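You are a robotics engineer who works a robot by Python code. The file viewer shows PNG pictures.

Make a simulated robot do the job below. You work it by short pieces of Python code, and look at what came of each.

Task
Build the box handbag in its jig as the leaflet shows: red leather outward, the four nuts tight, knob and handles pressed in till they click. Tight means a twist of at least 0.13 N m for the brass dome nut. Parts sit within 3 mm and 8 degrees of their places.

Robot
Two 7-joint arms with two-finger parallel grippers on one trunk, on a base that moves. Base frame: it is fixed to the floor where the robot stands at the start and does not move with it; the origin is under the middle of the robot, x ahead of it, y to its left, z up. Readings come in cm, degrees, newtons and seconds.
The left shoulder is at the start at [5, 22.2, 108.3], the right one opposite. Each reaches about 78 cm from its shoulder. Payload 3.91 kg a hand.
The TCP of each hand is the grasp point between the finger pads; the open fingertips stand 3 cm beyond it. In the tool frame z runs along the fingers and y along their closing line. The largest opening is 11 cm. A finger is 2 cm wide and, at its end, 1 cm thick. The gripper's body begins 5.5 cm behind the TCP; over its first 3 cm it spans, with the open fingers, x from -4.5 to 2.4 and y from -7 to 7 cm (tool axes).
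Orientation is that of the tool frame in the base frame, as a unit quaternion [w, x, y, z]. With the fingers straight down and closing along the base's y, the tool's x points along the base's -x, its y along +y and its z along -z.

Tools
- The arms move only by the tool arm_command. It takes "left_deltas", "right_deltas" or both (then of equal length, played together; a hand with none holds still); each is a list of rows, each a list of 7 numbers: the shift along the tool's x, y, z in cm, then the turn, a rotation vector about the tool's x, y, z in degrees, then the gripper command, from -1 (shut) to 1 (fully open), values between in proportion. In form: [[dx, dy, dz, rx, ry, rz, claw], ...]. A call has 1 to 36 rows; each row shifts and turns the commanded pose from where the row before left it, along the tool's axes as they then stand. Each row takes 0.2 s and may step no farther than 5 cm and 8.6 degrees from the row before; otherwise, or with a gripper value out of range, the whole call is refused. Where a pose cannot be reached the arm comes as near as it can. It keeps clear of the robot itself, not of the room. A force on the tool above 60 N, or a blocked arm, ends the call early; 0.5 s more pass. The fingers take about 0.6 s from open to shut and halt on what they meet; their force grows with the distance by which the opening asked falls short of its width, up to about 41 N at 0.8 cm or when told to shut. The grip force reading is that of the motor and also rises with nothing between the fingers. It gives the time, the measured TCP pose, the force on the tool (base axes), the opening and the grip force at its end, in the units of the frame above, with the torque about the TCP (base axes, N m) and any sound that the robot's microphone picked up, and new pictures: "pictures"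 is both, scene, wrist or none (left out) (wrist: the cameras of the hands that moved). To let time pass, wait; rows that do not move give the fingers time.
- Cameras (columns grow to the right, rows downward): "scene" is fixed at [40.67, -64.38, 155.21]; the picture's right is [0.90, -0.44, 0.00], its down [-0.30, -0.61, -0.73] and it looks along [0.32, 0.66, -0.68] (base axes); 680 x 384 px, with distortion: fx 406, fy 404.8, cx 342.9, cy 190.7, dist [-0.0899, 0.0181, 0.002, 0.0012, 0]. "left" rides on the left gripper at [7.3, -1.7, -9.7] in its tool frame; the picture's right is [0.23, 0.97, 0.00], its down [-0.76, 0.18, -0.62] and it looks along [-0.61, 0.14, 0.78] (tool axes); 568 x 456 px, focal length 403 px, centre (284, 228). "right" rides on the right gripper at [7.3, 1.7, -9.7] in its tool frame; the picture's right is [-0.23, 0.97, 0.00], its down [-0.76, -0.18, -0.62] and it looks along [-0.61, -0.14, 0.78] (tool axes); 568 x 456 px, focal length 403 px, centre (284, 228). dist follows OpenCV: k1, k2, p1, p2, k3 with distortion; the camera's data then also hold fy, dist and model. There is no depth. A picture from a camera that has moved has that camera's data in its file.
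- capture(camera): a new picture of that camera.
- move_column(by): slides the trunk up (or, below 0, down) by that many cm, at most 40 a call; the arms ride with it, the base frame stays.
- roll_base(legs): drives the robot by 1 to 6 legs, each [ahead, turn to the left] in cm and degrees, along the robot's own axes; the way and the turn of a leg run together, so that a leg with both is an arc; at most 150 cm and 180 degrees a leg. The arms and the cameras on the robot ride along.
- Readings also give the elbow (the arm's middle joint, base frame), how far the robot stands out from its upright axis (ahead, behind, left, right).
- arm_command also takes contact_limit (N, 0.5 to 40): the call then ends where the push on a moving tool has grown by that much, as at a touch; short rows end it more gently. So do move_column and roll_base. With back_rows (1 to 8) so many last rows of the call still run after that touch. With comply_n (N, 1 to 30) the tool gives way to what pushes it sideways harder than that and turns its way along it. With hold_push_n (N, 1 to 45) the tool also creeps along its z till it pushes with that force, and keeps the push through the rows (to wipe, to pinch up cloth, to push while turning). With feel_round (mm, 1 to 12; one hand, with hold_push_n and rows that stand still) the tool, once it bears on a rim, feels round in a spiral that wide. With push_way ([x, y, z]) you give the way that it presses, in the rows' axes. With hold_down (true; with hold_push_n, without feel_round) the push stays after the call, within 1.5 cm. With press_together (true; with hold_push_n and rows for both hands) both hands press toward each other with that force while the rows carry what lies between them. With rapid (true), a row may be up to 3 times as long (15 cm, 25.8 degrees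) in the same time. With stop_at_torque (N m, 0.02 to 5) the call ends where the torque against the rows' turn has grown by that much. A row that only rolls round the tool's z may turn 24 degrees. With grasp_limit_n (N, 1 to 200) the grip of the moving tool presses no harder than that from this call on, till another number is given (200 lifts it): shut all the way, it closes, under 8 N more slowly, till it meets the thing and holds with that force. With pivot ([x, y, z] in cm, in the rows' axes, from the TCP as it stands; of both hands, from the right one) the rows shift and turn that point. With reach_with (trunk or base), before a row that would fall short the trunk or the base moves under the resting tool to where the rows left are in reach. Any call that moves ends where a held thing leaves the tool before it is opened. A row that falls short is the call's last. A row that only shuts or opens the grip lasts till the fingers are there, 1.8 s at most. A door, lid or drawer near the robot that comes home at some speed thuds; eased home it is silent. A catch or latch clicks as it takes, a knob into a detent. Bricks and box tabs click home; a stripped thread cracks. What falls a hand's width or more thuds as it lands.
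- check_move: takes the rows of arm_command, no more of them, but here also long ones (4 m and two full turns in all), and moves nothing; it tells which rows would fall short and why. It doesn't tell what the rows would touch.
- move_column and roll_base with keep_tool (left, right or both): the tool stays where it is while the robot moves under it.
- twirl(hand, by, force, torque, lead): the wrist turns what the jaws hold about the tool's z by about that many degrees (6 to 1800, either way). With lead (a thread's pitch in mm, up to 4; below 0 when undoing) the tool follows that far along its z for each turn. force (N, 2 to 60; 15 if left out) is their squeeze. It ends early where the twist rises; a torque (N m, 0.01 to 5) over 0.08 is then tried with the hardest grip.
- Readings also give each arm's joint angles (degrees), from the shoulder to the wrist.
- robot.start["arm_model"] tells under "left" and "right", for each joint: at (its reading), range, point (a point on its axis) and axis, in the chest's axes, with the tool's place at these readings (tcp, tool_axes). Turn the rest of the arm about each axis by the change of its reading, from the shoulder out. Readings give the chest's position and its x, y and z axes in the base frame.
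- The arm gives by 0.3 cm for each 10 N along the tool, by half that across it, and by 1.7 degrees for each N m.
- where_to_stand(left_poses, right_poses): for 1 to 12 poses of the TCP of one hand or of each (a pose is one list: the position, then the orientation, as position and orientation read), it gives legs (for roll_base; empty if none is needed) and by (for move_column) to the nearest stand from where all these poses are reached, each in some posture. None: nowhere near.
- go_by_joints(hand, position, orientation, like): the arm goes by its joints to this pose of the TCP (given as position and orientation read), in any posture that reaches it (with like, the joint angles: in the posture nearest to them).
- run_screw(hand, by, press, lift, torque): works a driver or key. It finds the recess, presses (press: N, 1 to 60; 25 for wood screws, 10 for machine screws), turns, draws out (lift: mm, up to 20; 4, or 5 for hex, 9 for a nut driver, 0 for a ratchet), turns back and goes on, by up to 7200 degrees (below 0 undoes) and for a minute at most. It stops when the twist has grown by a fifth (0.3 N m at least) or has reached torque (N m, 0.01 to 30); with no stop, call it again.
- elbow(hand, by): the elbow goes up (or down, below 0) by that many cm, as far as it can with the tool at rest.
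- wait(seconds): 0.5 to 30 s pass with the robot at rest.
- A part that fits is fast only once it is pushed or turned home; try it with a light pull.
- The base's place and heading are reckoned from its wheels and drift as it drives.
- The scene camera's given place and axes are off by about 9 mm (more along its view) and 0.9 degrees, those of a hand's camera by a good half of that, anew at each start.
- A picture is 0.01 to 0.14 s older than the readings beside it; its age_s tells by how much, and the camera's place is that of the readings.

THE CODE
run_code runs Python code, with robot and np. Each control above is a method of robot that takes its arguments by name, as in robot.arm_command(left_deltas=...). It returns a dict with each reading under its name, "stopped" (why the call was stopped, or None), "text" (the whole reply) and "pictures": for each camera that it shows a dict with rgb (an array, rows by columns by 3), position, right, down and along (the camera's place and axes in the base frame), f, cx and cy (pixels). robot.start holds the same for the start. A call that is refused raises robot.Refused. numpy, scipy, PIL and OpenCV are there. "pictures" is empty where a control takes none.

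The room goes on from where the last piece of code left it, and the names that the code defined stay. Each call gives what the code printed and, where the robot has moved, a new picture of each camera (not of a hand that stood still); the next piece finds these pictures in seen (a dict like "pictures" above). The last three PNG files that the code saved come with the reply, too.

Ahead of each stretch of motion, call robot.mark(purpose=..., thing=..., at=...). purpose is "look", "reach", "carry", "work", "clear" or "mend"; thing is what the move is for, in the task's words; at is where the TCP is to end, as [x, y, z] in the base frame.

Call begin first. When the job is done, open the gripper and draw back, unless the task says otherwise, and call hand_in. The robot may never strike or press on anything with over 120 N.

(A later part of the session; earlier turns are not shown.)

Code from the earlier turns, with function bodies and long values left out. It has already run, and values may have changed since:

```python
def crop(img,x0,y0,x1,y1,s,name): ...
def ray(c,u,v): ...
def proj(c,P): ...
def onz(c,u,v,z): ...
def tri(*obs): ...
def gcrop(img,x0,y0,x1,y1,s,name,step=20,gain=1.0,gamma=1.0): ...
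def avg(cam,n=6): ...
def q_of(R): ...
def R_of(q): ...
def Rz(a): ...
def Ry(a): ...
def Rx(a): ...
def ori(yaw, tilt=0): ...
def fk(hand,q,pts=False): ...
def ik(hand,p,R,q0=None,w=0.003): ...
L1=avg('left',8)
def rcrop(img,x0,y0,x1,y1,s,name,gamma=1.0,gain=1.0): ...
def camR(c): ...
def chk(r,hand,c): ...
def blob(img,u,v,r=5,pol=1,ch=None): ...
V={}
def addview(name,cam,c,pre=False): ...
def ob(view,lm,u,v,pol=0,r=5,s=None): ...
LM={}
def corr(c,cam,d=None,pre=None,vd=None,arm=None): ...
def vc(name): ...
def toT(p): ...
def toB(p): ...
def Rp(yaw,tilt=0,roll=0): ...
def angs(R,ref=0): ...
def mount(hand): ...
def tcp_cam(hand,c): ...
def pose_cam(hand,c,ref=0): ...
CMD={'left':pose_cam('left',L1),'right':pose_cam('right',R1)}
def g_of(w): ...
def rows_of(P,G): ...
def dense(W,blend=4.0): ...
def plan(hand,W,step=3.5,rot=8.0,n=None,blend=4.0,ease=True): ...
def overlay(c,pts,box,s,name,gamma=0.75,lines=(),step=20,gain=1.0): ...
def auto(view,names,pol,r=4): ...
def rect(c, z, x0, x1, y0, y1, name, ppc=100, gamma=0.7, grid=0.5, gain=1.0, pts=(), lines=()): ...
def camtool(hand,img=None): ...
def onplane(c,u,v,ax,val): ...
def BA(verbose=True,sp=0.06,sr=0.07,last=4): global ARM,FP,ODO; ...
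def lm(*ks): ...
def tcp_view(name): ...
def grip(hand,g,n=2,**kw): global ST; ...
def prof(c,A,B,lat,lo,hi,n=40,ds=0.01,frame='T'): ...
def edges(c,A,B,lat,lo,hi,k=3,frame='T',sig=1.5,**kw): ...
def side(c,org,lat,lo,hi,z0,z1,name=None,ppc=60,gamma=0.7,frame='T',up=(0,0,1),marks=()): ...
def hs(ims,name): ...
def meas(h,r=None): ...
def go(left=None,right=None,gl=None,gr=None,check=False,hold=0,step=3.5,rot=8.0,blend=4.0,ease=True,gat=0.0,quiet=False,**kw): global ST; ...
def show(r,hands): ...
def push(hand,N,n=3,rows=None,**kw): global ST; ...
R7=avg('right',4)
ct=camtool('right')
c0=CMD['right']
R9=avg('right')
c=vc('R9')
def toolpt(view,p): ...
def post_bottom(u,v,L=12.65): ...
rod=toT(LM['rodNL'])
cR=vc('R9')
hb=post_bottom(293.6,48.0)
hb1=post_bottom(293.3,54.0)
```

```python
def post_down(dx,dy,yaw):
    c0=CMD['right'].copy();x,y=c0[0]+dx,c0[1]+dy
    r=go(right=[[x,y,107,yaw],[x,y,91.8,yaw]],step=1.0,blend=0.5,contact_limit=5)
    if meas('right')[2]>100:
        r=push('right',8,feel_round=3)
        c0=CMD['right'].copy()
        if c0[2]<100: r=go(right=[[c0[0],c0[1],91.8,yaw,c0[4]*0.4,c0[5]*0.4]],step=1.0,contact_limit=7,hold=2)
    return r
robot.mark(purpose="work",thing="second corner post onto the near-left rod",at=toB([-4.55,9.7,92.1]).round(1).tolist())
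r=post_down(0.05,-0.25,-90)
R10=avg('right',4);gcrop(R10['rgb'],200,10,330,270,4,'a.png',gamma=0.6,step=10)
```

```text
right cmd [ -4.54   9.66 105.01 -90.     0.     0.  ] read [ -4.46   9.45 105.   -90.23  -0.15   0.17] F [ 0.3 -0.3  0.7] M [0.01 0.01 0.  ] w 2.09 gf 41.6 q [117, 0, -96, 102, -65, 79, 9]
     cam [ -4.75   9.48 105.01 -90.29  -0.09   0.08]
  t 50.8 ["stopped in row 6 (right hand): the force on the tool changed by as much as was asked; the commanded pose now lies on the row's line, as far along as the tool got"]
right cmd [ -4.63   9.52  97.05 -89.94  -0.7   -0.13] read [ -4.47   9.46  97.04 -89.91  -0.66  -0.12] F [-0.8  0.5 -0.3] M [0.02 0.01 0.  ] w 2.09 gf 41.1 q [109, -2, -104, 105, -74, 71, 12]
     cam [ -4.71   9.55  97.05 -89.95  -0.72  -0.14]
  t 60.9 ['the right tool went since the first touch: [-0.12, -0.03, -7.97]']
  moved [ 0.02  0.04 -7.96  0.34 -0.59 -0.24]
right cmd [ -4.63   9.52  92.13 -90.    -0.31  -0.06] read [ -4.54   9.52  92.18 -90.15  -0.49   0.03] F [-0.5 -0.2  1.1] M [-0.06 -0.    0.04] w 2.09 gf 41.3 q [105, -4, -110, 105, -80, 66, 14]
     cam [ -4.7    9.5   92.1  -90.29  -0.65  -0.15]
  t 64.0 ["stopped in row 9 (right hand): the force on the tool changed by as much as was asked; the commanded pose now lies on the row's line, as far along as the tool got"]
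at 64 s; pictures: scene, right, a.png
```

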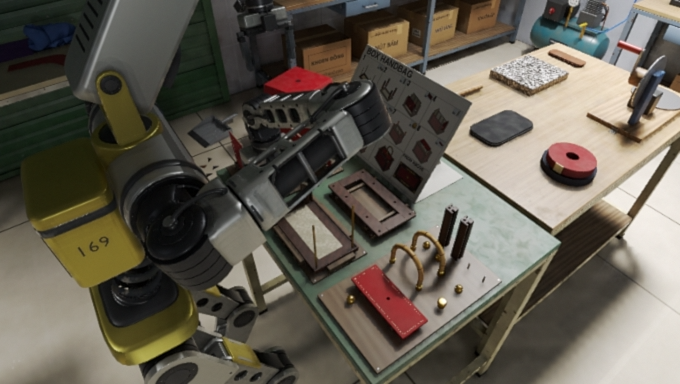

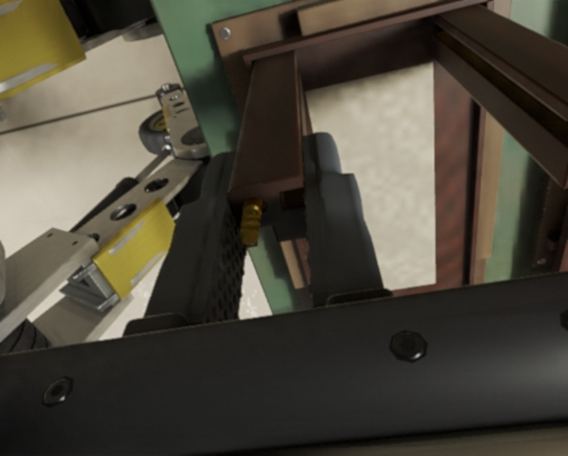

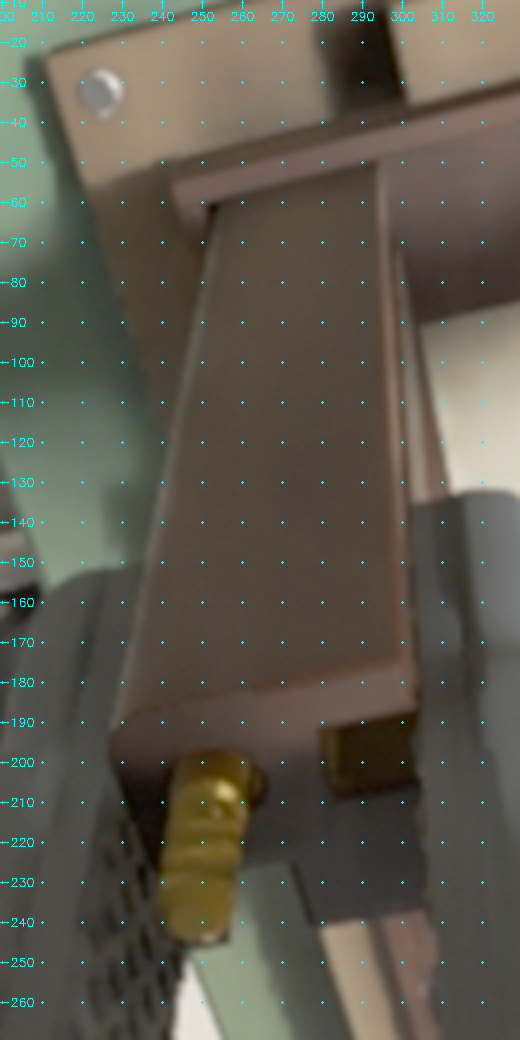

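```python
addview('R10','right',R10);ob('R10','jNL',224.5,32.7,s=0.6);ob('R10','rodNL',247.8,240.5,s=2)
robot.mark(purpose="clear",thing="second corner post",at=toB([-4.6,9.5,100]).round(1).tolist())
r=grip('right',g_of(4.4),1)
robot.mark(purpose="reach",thing="third corner post",at=toB([23.9,-25.5,91.1]).round(1).tolist())
c0=CMD['right'].copy()
r=go(right=[[c0[0],c0[1],101,-90],[23.9,-25.5,100,-90],[23.9,-25.5,91.1,-90]],blend=3.5)
R11=avg('right',4)
gcrop(R11['rgb'],160,10,400,300,4,'b.png',gamma=0.7,step=10)
c0=CMD['right'];rod=toT(LM['rodNR'])
PP=go(right=[[c0[0],c0[1],108.5,-90],[rod[0]+0.4,rod[1]+0.4,108.3,0],[rod[0]+0.4,rod[1]+0.4,92,0]],blend=4.5,check=True)
```

```text
right cmd [ -4.63   9.52  92.13 -90.    -0.31  -0.06] read [ -4.54   9.52  92.18 -90.15  -0.49   0.03] F [ 0.3 -0.3 -0.1] M [ 0.03 -0.    0.02] w 4.38 gf 0.2 q [105, -4, -110, 105, -80, 66, 14]
     cam [ -4.7    9.51  92.09 -90.28  -0.64  -0.16]
  t 64.6 []
right cmd [ 23.9 -25.5  91.1 -90.    0.    0. ] read [ 23.88 -25.66  90.95 -90.07  -0.25  -0.06] F [-0.3 -0.4 -0.4] M [-0.    0.04  0.03] w 4.38 gf 0.0 q [94, 33, -110, 58, -78, 76, -66]
     cam [ 23.79 -25.76  90.86 -90.13  -0.06  -0.04]
  t 68.8 []
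rows 22 every row is in reach
at 69 s; pictures: scene, right, b.png
```

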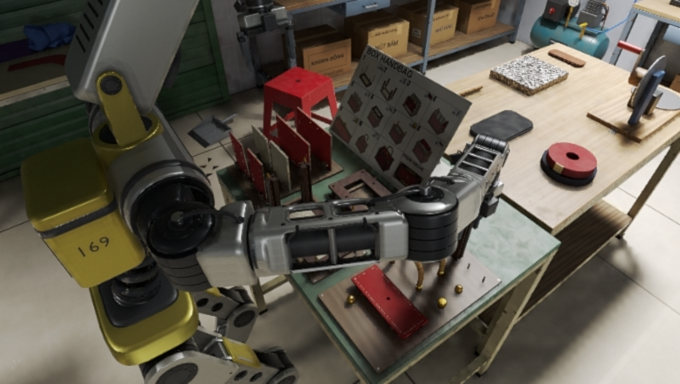

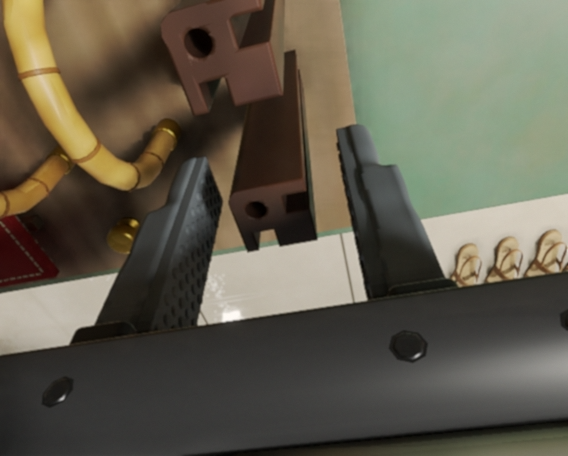

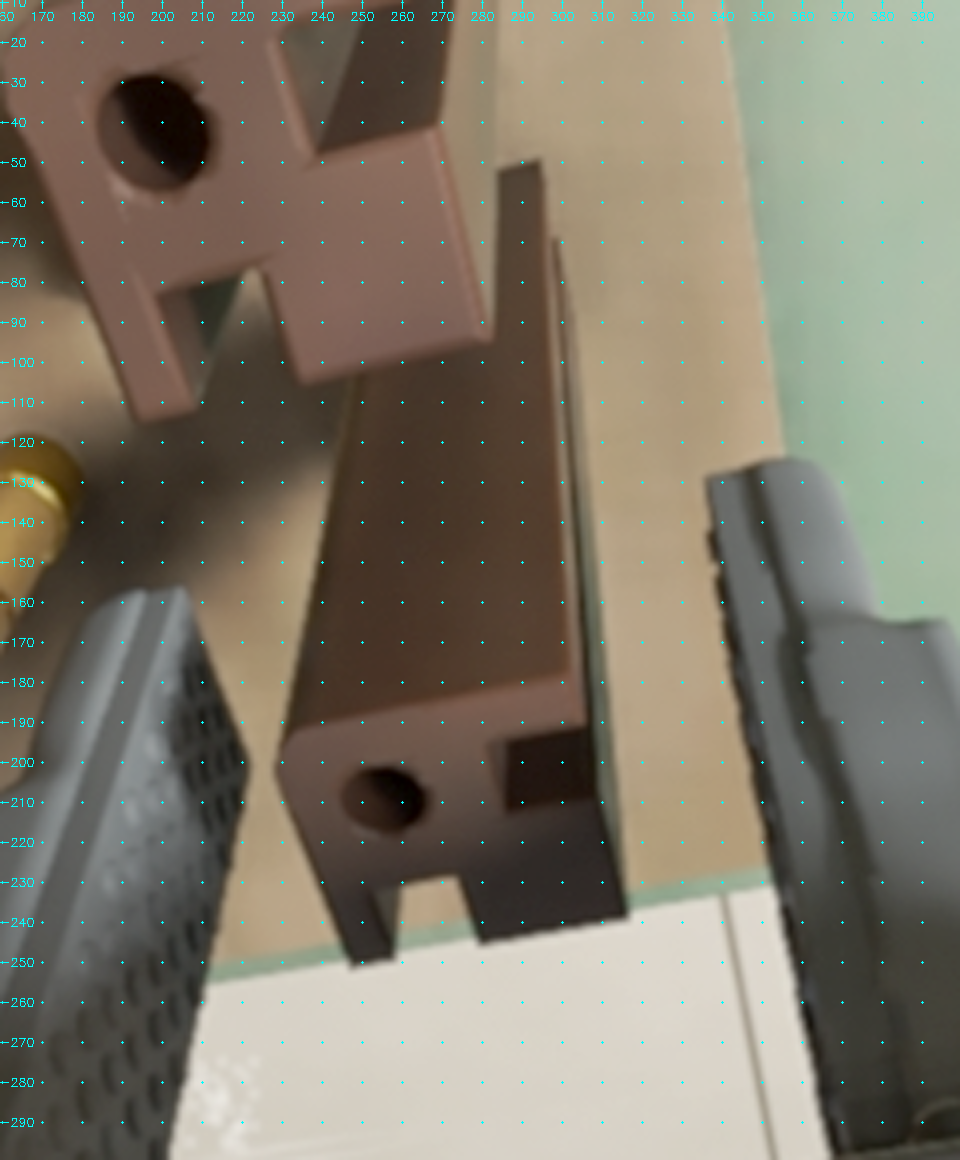

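```python
addview('R11','right',R11);ob('R11','p2',255.3,209.3,s=0.6);ob('R11','p1',198.3,42.5,s=0.8)
r=grip('right',-1,3)
robot.mark(purpose="carry",thing="third corner post to the near-right rod",at=toB([-4.7,-9.4,92.1]).round(1).tolist())
c0=CMD['right'];rod=toT(LM['rodNR'])
r=go(right=[[c0[0],c0[1],108.5,-90],[rod[0]+0.5,rod[1]+0.38,108.0,0]],blend=4.5)
R12=avg('right');addview('R12','right',R12)
overlay(vc('R12'),LM,(200,0,560,300),3.5,'a.png')
gcrop(R12['rgb'],250,0,310,70,10,'b.png',gamma=0.6,step=10)
```

```text
right cmd [ 23.9 -25.5  91.1 -90.    0.    0. ] read [ 23.86 -25.66  90.95 -90.07  -0.09  -0.08] F [ 0.1 -0.   0. ] M [ 0.01 -0.01 -0.02] w 2.14 gf 40.4 q [94, 33, -110, 58, -78, 76, -66]
     cam [ 23.77 -25.76  90.87 -90.13  -0.04  -0.02]
  t 69.7 []
right cmd [ -4.69  -9.42 108.     0.     0.     0.  ] read [ -4.72  -9.5  107.84  -0.3    0.13   0.22] F [ 0.5 -0.5 -0.4] M [ 0.03 -0.   -0.01] w 2.14 gf 41.1 q [118, 40, -92, 129, -64, 88, -91]
     cam [ -4.77  -9.52 107.74  -0.35   0.11   0.35]
  t 73.7 []
at 74 s; pictures: scene, right, a.png, b.png
```

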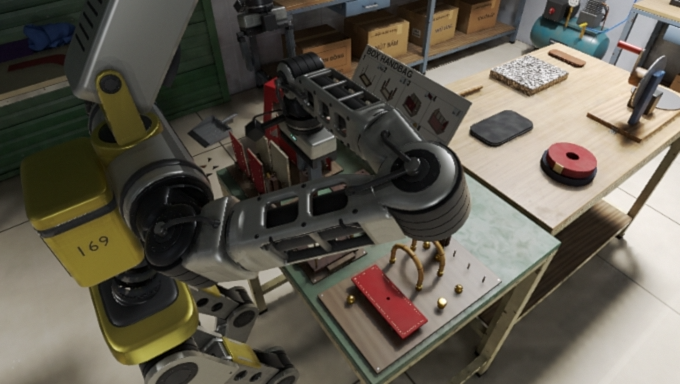

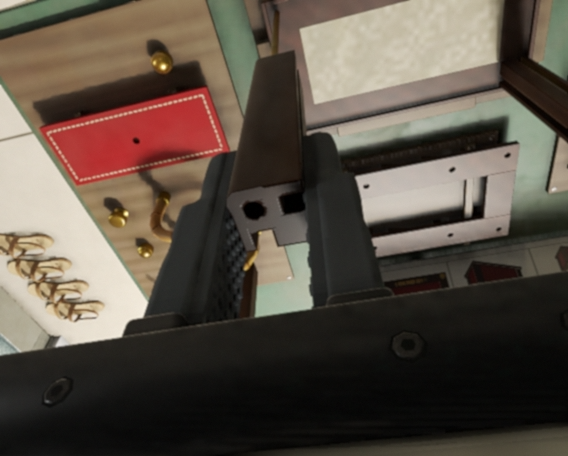

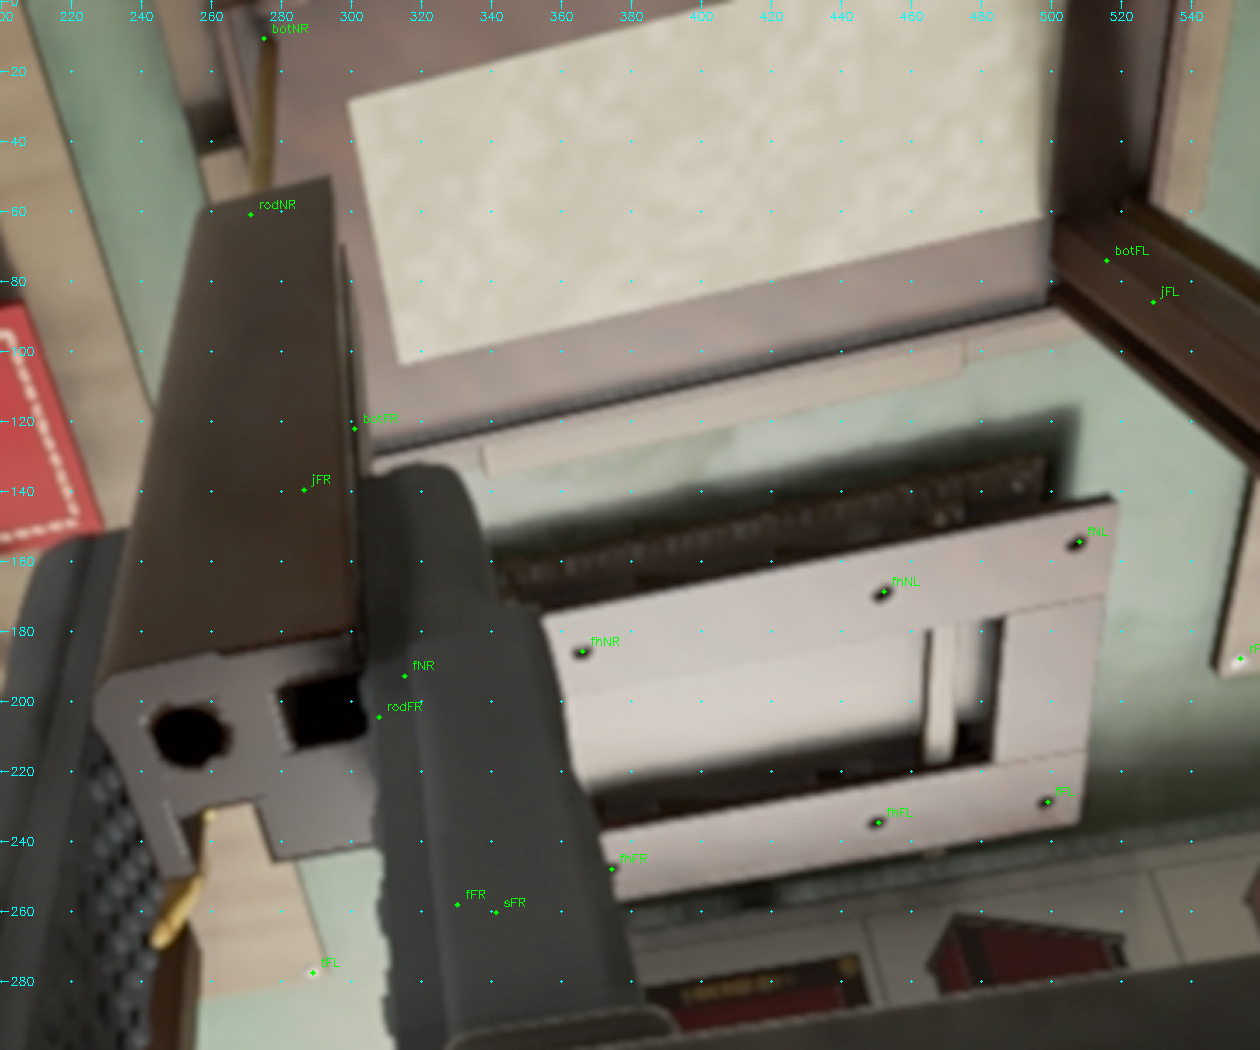

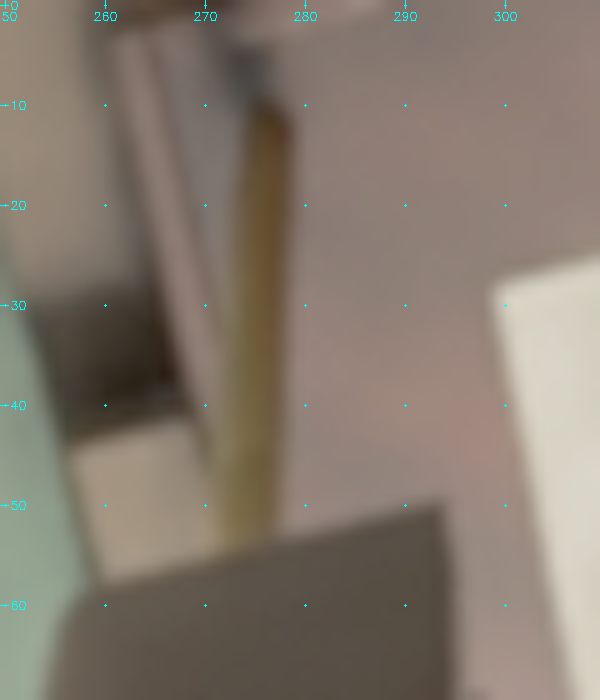

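```python
auto('R12',['fNL','fhNL','fhNR','fFL','fhFL','lid'],-1,5);auto('R12',['tFL'],1,4);ob('R12','rFR',553.3,188.7,s=0.6);ob('R12','botNR',276.4,11.6,s=0.6)
sd=BA(last=3)
lm('rodNL','rodNR','rodFL','rodFR','botFL')
rod=toT(LM['rodNR']);cR=vc('R12')
print('rod edges',edges(cR,[rod[0],rod[1],88],[rod[0],rod[1],91],[0,1,0],-.6,.6))
hb=post_bottom(294.0,49.8)+[0.05,0.06,0];hT=toolpt('R12',hb);print('hole tool',hb,'T',hT,'rod',rod, tcp_view('R12'))
d=rod[:2]-hT[:2];print(d)
if np.abs(d).max()<0.5:
    robot.mark(purpose="work",thing="third corner post onto the near-right rod",at=toB([-4.7,-9.4,92.1]).round(1).tolist())
    r=post_down(d[0],d[1],0)
    R13=avg('right',4);gcrop(R13['rgb'],200,10,330,270,4,'a.png',gamma=0.6,step=10)
```

```text
scene [-0.217 -0.492  0.884 -0.192  0.503  0.824] +- [0.253 0.28  0.162 0.153 0.14  0.106]
left [ 0.12  -0.153 -0.443  0.278 -0.172  0.204] +- [0.03  0.047 0.059 0.088 0.085 0.079]
right [ 0.363  0.069  0.553 -0.032 -0.241 -0.037] +- [0.025 0.042 0.056 0.072 0.075 0.064]
arm [-0.041 -0.035 -0.009] fp [0.937 2.971] cost 57.19103791822589
R10 rms 0.92 [ 0.076  0.05  -0.051  0.016 -0.032  0.006] [('rodNL', [0.3, -1.8])]
R11 rms 0.09 [ 0.003  0.072 -0.022  0.015 -0.002 -0.003] []
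R12 rms 0.14 [-0.071 -0.024  0.064 -0.019  0.015  0.026] []
Fright rms 0.68 None [(6, [-1.5, 0.4])]
Fleft rms 0.30 None []
rodNL [-5.03 10.24 93.65] [0.06 0.06 0.09]
rodNR [-5.16 -9.74 93.63] [0.07 0.08 0.09]
rodFL [ 4.99 10.22 93.62] [0.04 0.04 0.08]
rodFR [ 4.93 -9.76 93.63] [0.06 0.06 0.09]
botFL [ 4.96 10.23 79.68] [0.05 0.05 0.11]
rod edges [(-0.57, -0.7), (-0.11, -2.1), (0.26, 5.2)]
hole tool [ 0.49  -0.344 12.65 ] T [-5.318 -9.797 95.153] rod [-5.162 -9.737 93.632] [ -4.846  -9.529 107.806  -0.323   0.089   0.331]
[0.156 0.06 ]
right cmd [ -4.54  -9.36 105.96   0.     0.     0.  ] read [ -4.69  -9.4  106.02  -0.42   0.14   0.34] F [ 0.  -0.6  1.5] M [ 0.    0.01 -0.02] w 2.14 gf 40.8 q [115, 40, -94, 130, -67, 87, -90]
     cam [ -4.72  -9.46 105.92  -0.35   0.25   0.36]
  t 75.4 ["stopped in row 4 (right hand): the force on the tool changed by as much as was asked; the commanded pose now lies on the row's line, as far along as the tool got"]
right cmd [-4.58 -9.42 99.24 -0.17  1.3   0.54] read [-4.44 -9.39 99.28 -0.07  1.42  0.59] F [ 0.4 -1.1  0.6] M [0.03 0.01 0.  ] w 2.14 gf 41.1 q [107, 40, -100, 134, -81, 82, -86]
     cam [-4.65 -9.44 99.23 -0.22  1.24  0.52]
  t 89.0 ['the right tool went since the first touch: [0.13, 0.05, -6.73]']
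  moved [ 0.13  0.02 -6.71  0.2   1.09  0.19]
right cmd [-4.58 -9.42 91.8   0.    0.52  0.22] read [-4.6  -9.43 91.96  0.05  0.57 -0.04] F [1.1 0.  4.3] M [0.08 0.06 0.02] w 2.14 gf 41.1 q [97, 38, -108, 133, -96, 77, -84]
     cam [-4.56 -9.33 91.88 -0.11  0.62 -0.14]
  t 92.7 []
at 93 s; pictures: scene, right, a.png
```

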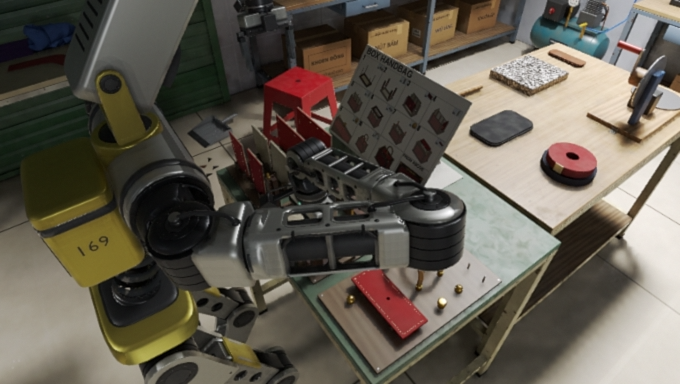

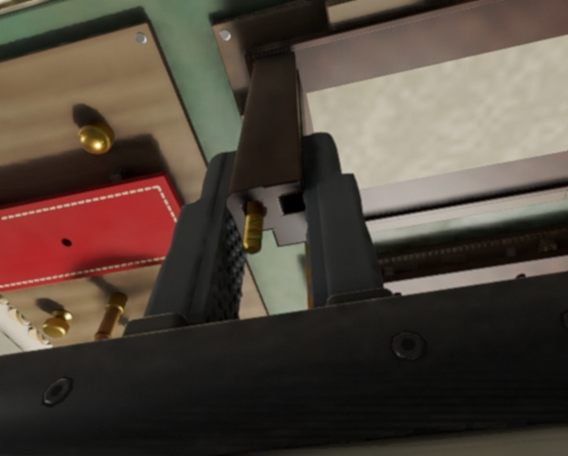

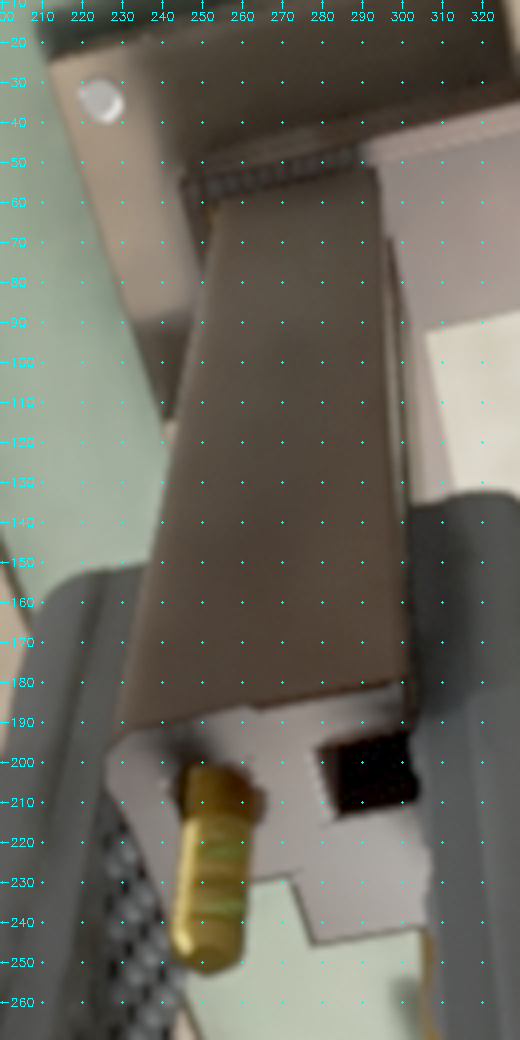

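```python
addview('R13','right',R13);ob('R13','jNR',224.6,34.8,s=0.6);ob('R13','rodNR',251,248,s=2);auto('R13',['tNL'],1,8);auto('R13',['lid'],-1,8)
robot.mark(purpose="clear",thing="third corner post",at=toB([-4.6,-9.4,100]).round(1).tolist())
r=grip('right',g_of(4.4),1)
robot.mark(purpose="reach",thing="fourth corner post",at=toB([23.9,-21,91.1]).round(1).tolist())
c0=CMD['right'].copy()
r=go(right=[[c0[0],c0[1],101,0],[23.9,-20.95,100,0],[23.9,-20.95,91.1,0]],blend=3.5)
R14=avg('right',4)
gcrop(R14['rgb'],160,10,400,300,4,'b.png',gamma=0.7,step=10)
```

```text
right cmd [-4.58 -9.42 91.8   0.    0.52  0.22] read [-4.61 -9.42 91.95  0.05  0.46 -0.03] F [-0.4 -0.1  0.4] M [-0.   -0.01 -0.01] w 4.39 gf 0.1 q [97, 38, -108, 133, -96, 77, -84]
     cam [-4.58 -9.33 91.87 -0.12  0.54 -0.15]
  t 93.7 []
right cmd [ 23.9  -20.95  91.1    0.     0.     0.  ] read [ 24.03 -20.85  91.23   0.05  -0.13  -0.22] F [-0.5 -0.3  1. ] M [ 0.03  0.03 -0.02] w 4.39 gf 0.1 q [90, 29, -102, 59, -84, 80, -150]
     cam [ 23.86 -20.94  91.24  -0.07   0.02  -0.31]
  t 97.1 []
at 97 s; pictures: scene, right, b.png
```

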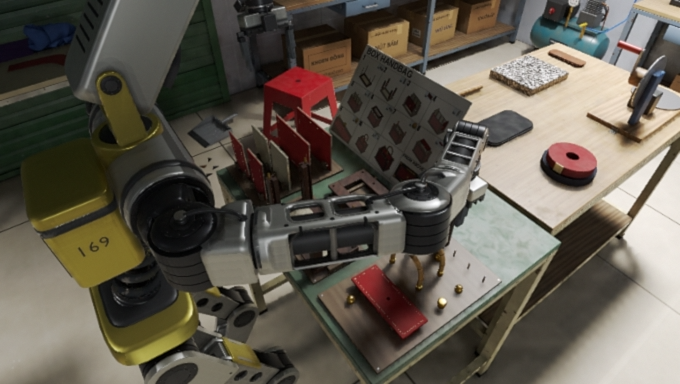

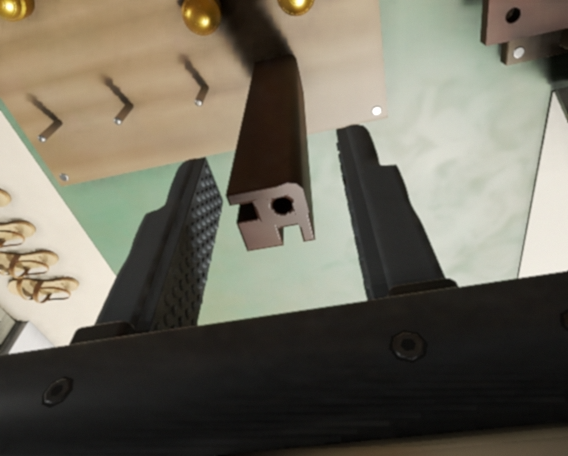

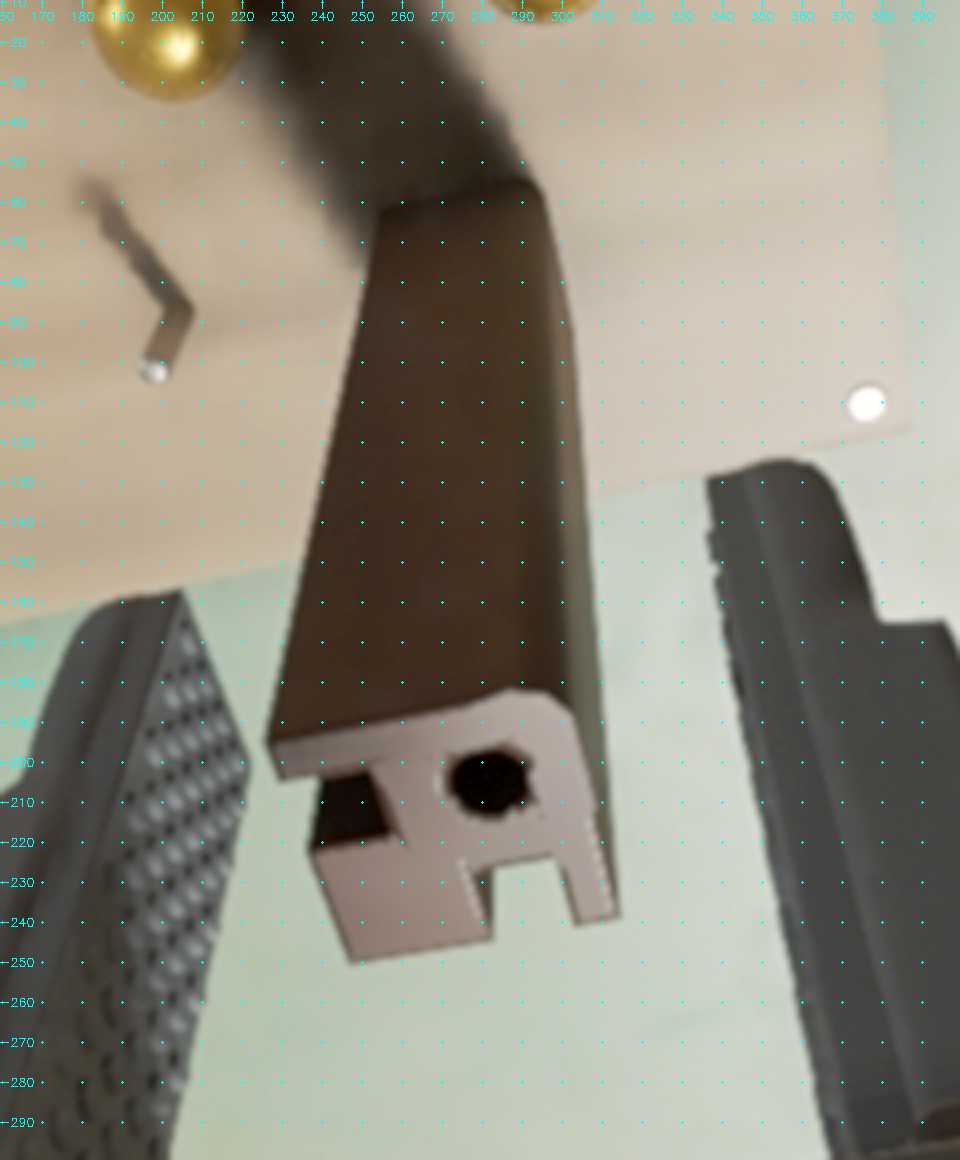

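```python
addview('R14','right',R14);ob('R14','p1',281.7,205.3,s=0.6);ob('R14','tFL',376,110,s=0.5);auto('R14',['sFR','tFR'],1,9);auto('R14',['fFR'],-1,11)
r=grip('right',-1,3)
robot.mark(purpose="carry",thing="fourth corner post to the far-right rod",at=toB([4.6,-9.4,92.1]).round(1).tolist())
c0=CMD['right'];rod=toT(LM['rodFR'])
r=go(right=[[c0[0],c0[1],108.5,-30],[rod[0]-0.3,rod[1]+0.38,108.2,-180]],blend=4.5)
R15=avg('right');addview('R15','right',R15)
overlay(vc('R15'),LM,(0,0,420,300),3,'a.png')
gcrop(R15['rgb'],245,0,305,70,10,'b.png',gamma=0.6,step=10)
L7=avg('left');gcrop(L7['rgb'],100,100,300,320,4,'c.png',gamma=0.7,step=10)
```

```text
right cmd [ 23.9  -20.95  91.1    0.     0.     0.  ] read [ 24.02 -20.84  91.24   0.05  -0.02  -0.23] F [0.2 1.  0.1] M [-0.03  0.02  0.01] w 2.13 gf 41.6 q [90, 29, -102, 59, -84, 80, -150]
     cam [ 23.86 -20.94  91.25  -0.05   0.06  -0.33]
  t 98.0 []
right cmd [   4.63   -9.38  108.2  -180.      0.      0.  ] read [   4.77   -9.31  108.2  -179.72   -0.1     0.24] F [ 0.8 -0.5 -0.4] M [ 0.02  0.02 -0.02] w 2.13 gf 41.4 q [125, 33, -108, 109, -62, 83, 70]
     cam [   4.51   -9.23  108.09 -179.86   -0.24    0.23]
  t 103.5 []
at 104 s; pictures: scene, right, a.png, b.png, c.png
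```

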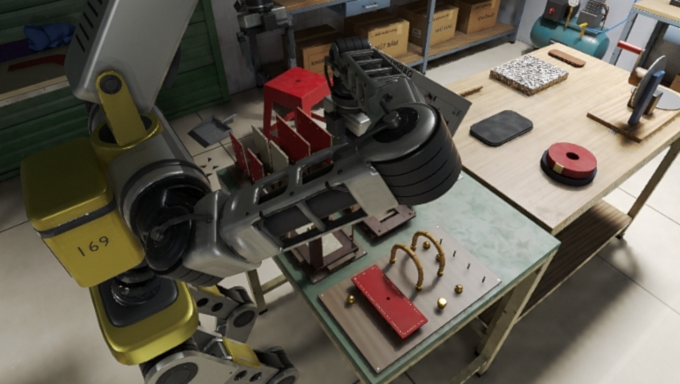

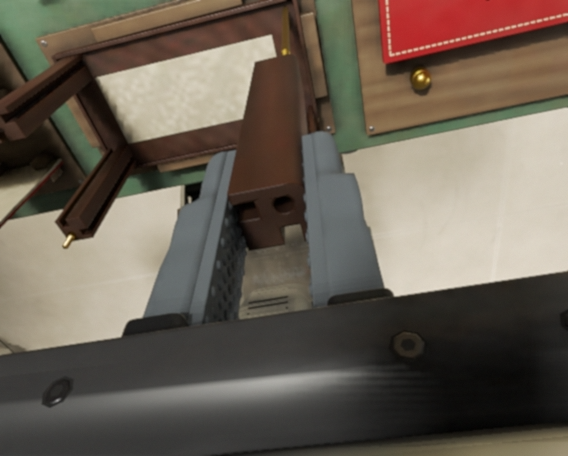

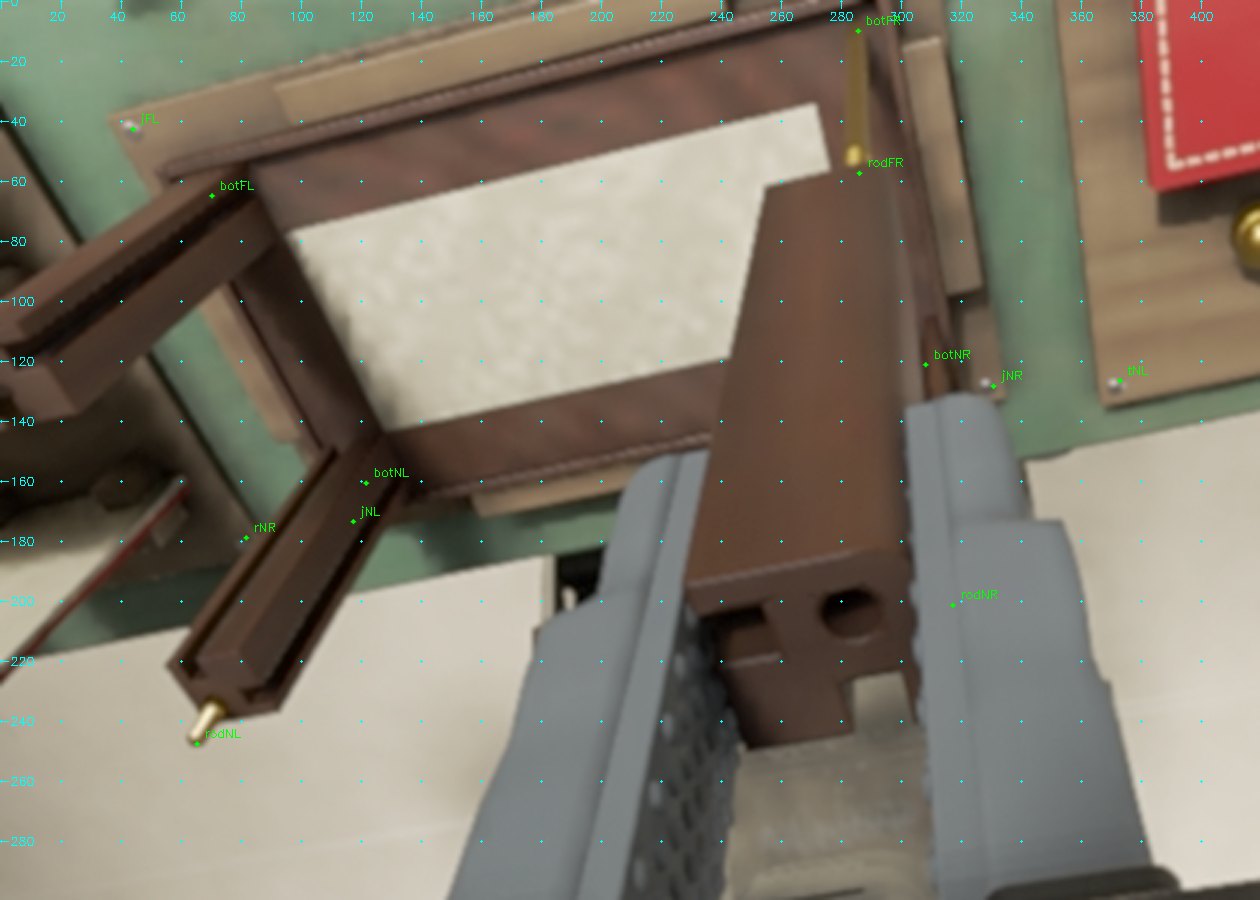

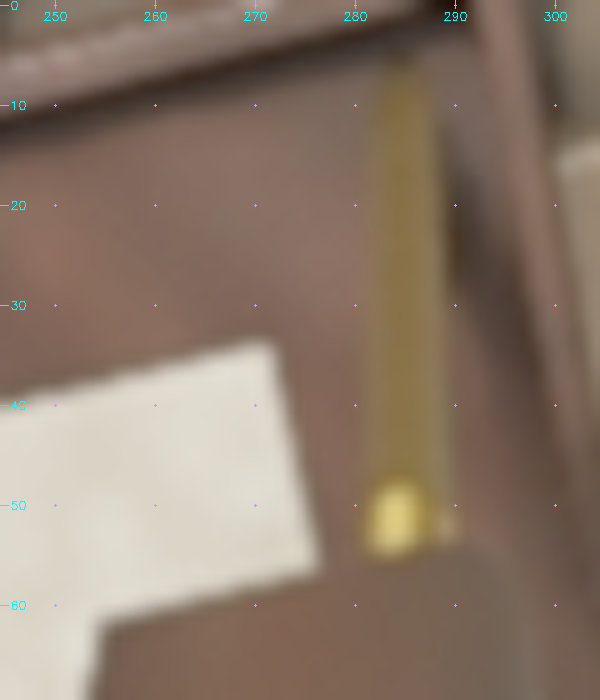

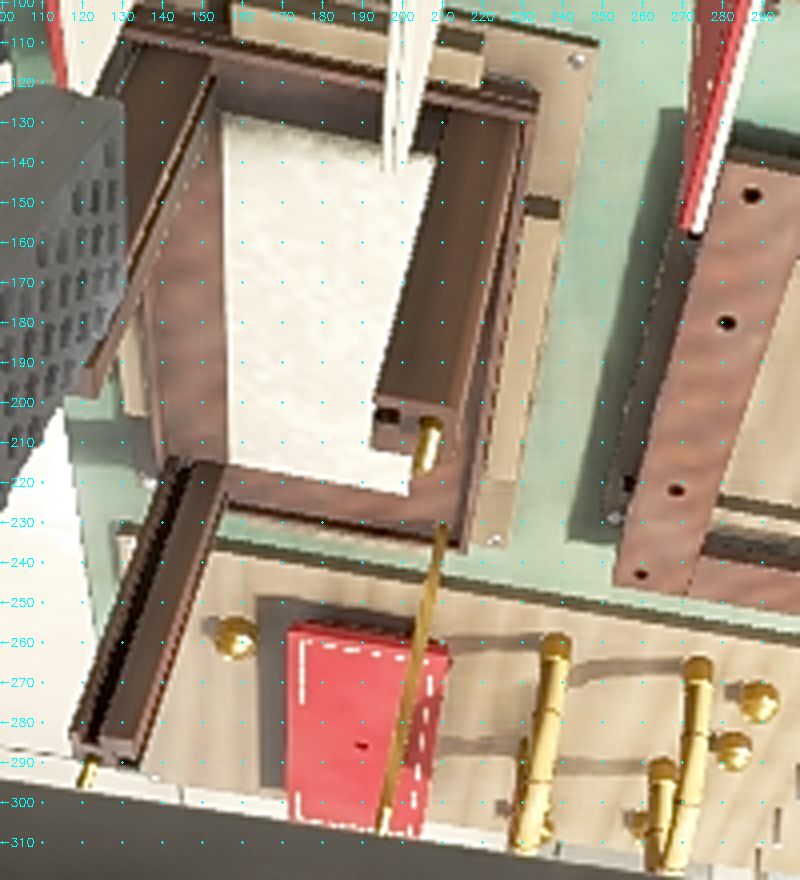

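```python
ob('R15','jFL',42.7,41.7,s=0.7);ob('R15','jNR',328.3,127.5,s=0.7);ob('R15','tNL',371,127.8,s=0.6);ob('R15','rodNL',64.8,245.8,s=1.0);ob('R15','botFR',284.8,8,s=0.8)
sd=BA(last=3)
lm('rodNL','rodNR','rodFL','rodFR','botFL')
rod=toT(LM['rodFR']);cR=vc('R15')
print('rod edges',edges(cR,[rod[0],rod[1],88],[rod[0],rod[1],91],[0,1,0],-.6,.6))
hb=onplane(camtool('right'),254.4,62,2,12.65+0.1)+[-0.68+0.1,1.47,0];hT=toolpt('R15',hb);print('hole tool',hb,'T',hT,'rod',rod, tcp_view('R15'))
d=rod[:2]-hT[:2];print(d)
if np.abs(d).max()<0.5:
    robot.mark(purpose="work",thing="fourth corner post onto the far-right rod",at=toB([4.6,-9.4,92.2]).round(1).tolist())
    r=post_down(d[0],d[1],-180)
    R16=avg('right',4);gcrop(R16['rgb'],200,10,350,270,4,'a.png',gamma=0.6,step=10)
```

```text
scene [-0.242 -0.656  0.965 -0.264  0.528  0.846] +- [0.249 0.275 0.154 0.151 0.139 0.103]
left [ 0.117 -0.156 -0.443  0.27  -0.166  0.212] +- [0.03  0.046 0.059 0.086 0.083 0.078]
right [ 0.362  0.08   0.536  0.005 -0.229 -0.028] +- [0.023 0.041 0.056 0.063 0.065 0.058]
arm [-0.033 -0.036 -0.013] fp [0.938 2.97 ] cost 74.41962511000585
R13 rms 0.43 [-0.078 -0.042  0.015 -0.033  0.048 -0.014] []
R14 rms 0.22 [-0.085  0.004  0.017 -0.003  0.031 -0.05 ] []
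R15 rms 0.74 [-0.027 -0.028  0.013 -0.013  0.021  0.048] [('tNL', [-0.1, -1.7])]
Fright rms 0.76 None [(6, [-1.7, 0.5])]
Fleft rms 0.29 None []
rodNL [-5.   10.24 93.63] [0.05 0.05 0.08]
rodNR [-5.16 -9.74 93.62] [0.06 0.05 0.08]
rodFL [ 5.01 10.24 93.61] [0.04 0.04 0.08]
rodFR [ 4.98 -9.75 93.61] [0.05 0.05 0.08]
botFL [ 4.98 10.24 79.68] [0.05 0.05 0.1 ]
rod edges [(-0.52, 1.7), (-0.28, 2.5), (0.24, -1.1)]
hole tool [ 0.405  0.375 12.75 ] T [ 4.923 -9.689 95.362] rod [ 4.977 -9.751 93.613] [   4.47    -9.262  108.109 -179.815   -0.212    0.243]
[ 0.054 -0.062]
right cmd [   4.68   -9.44  105.24 -180.      0.      0.  ] read [   4.76   -9.34  105.32 -179.5    -0.1     0.24] F [-0.8  0.7  0.8] M [-0.02  0.04  0.05] w 2.13 gf 40.6 q [122, 34, -110, 111, -66, 80, 71]
     cam [   4.48   -9.21  105.22 -179.72   -0.21    0.22]
  t 105.5 ["stopped in row 5 (right hand): the force on the tool changed by as much as was asked; the commanded pose now lies on the row's line, as far along as the tool got"]
right cmd [   4.43   -9.17   97.29 -179.79   -0.34    0.37] read [   4.54   -9.2    97.3  -179.84   -0.42    0.49] F [-0.3 -0.4 -0.9] M [ 0.03 -0.01 -0.03] w 2.13 gf 41.3 q [113, 33, -115, 114, -77, 72, 76]
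     cam [   4.38   -9.15   97.28 -179.76   -0.29    0.31]
  t 119.3 ['the right tool went since the first touch: [-0.13, 0.09, -8.02]']
  moved [-0.15  0.09 -7.96 -0.14 -0.16  0.15]
right cmd [   4.43   -9.17   92.42 -179.98   -0.16    0.17] read [   4.61   -9.25   92.42 -179.84   -0.57    0.04] F [ 0.3 -0.2  1.3] M [0.02 0.11 0.02] w 2.13 gf 41.3 q [108, 32, -118, 114, -84, 67, 78]
     cam [   4.36   -9.19   92.42 -179.82   -0.5    -0.01]
  t 122.3 ["stopped in row 8 (right hand): the force on the tool changed by as much as was asked; the commanded pose now lies on the row's line, as far along as the tool got"]
at 122 s; pictures: scene, right, a.png
```

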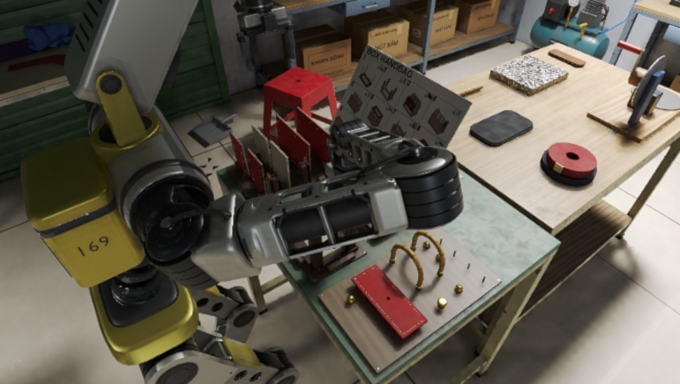

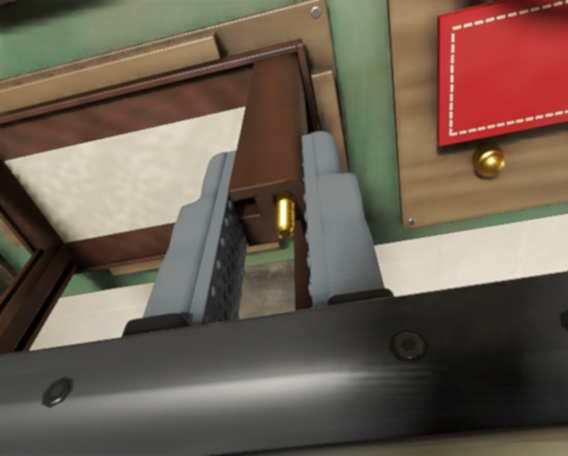

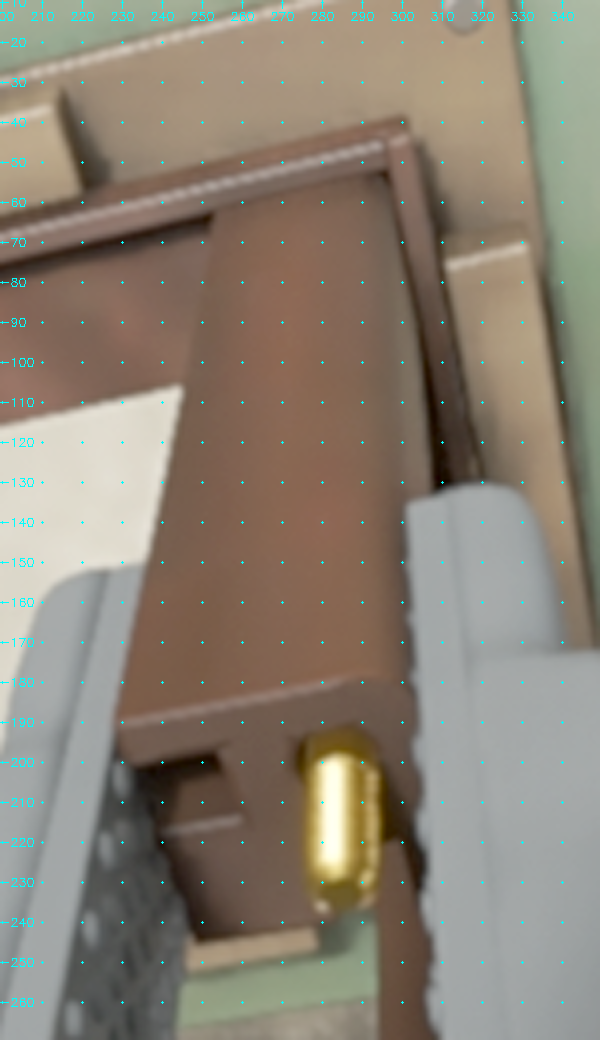

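```python
addview('R16','right',R16);ob('R16','rodFR',284.3,233,s=2);auto('R16',['jFR','tNL'],1,8)
gcrop(L7['rgb'],255,0,430,185,6,'a.png',gamma=0.8,step=10)
gcrop(L1['rgb'],230,50,440,215,6,'b.png',gamma=0.8,step=10)
gcrop(L7['rgb'],90,0,250,160,6,'c.png',gamma=0.8,step=10)
```

```text
at 122 s; pictures: a.png, b.png, c.png
```

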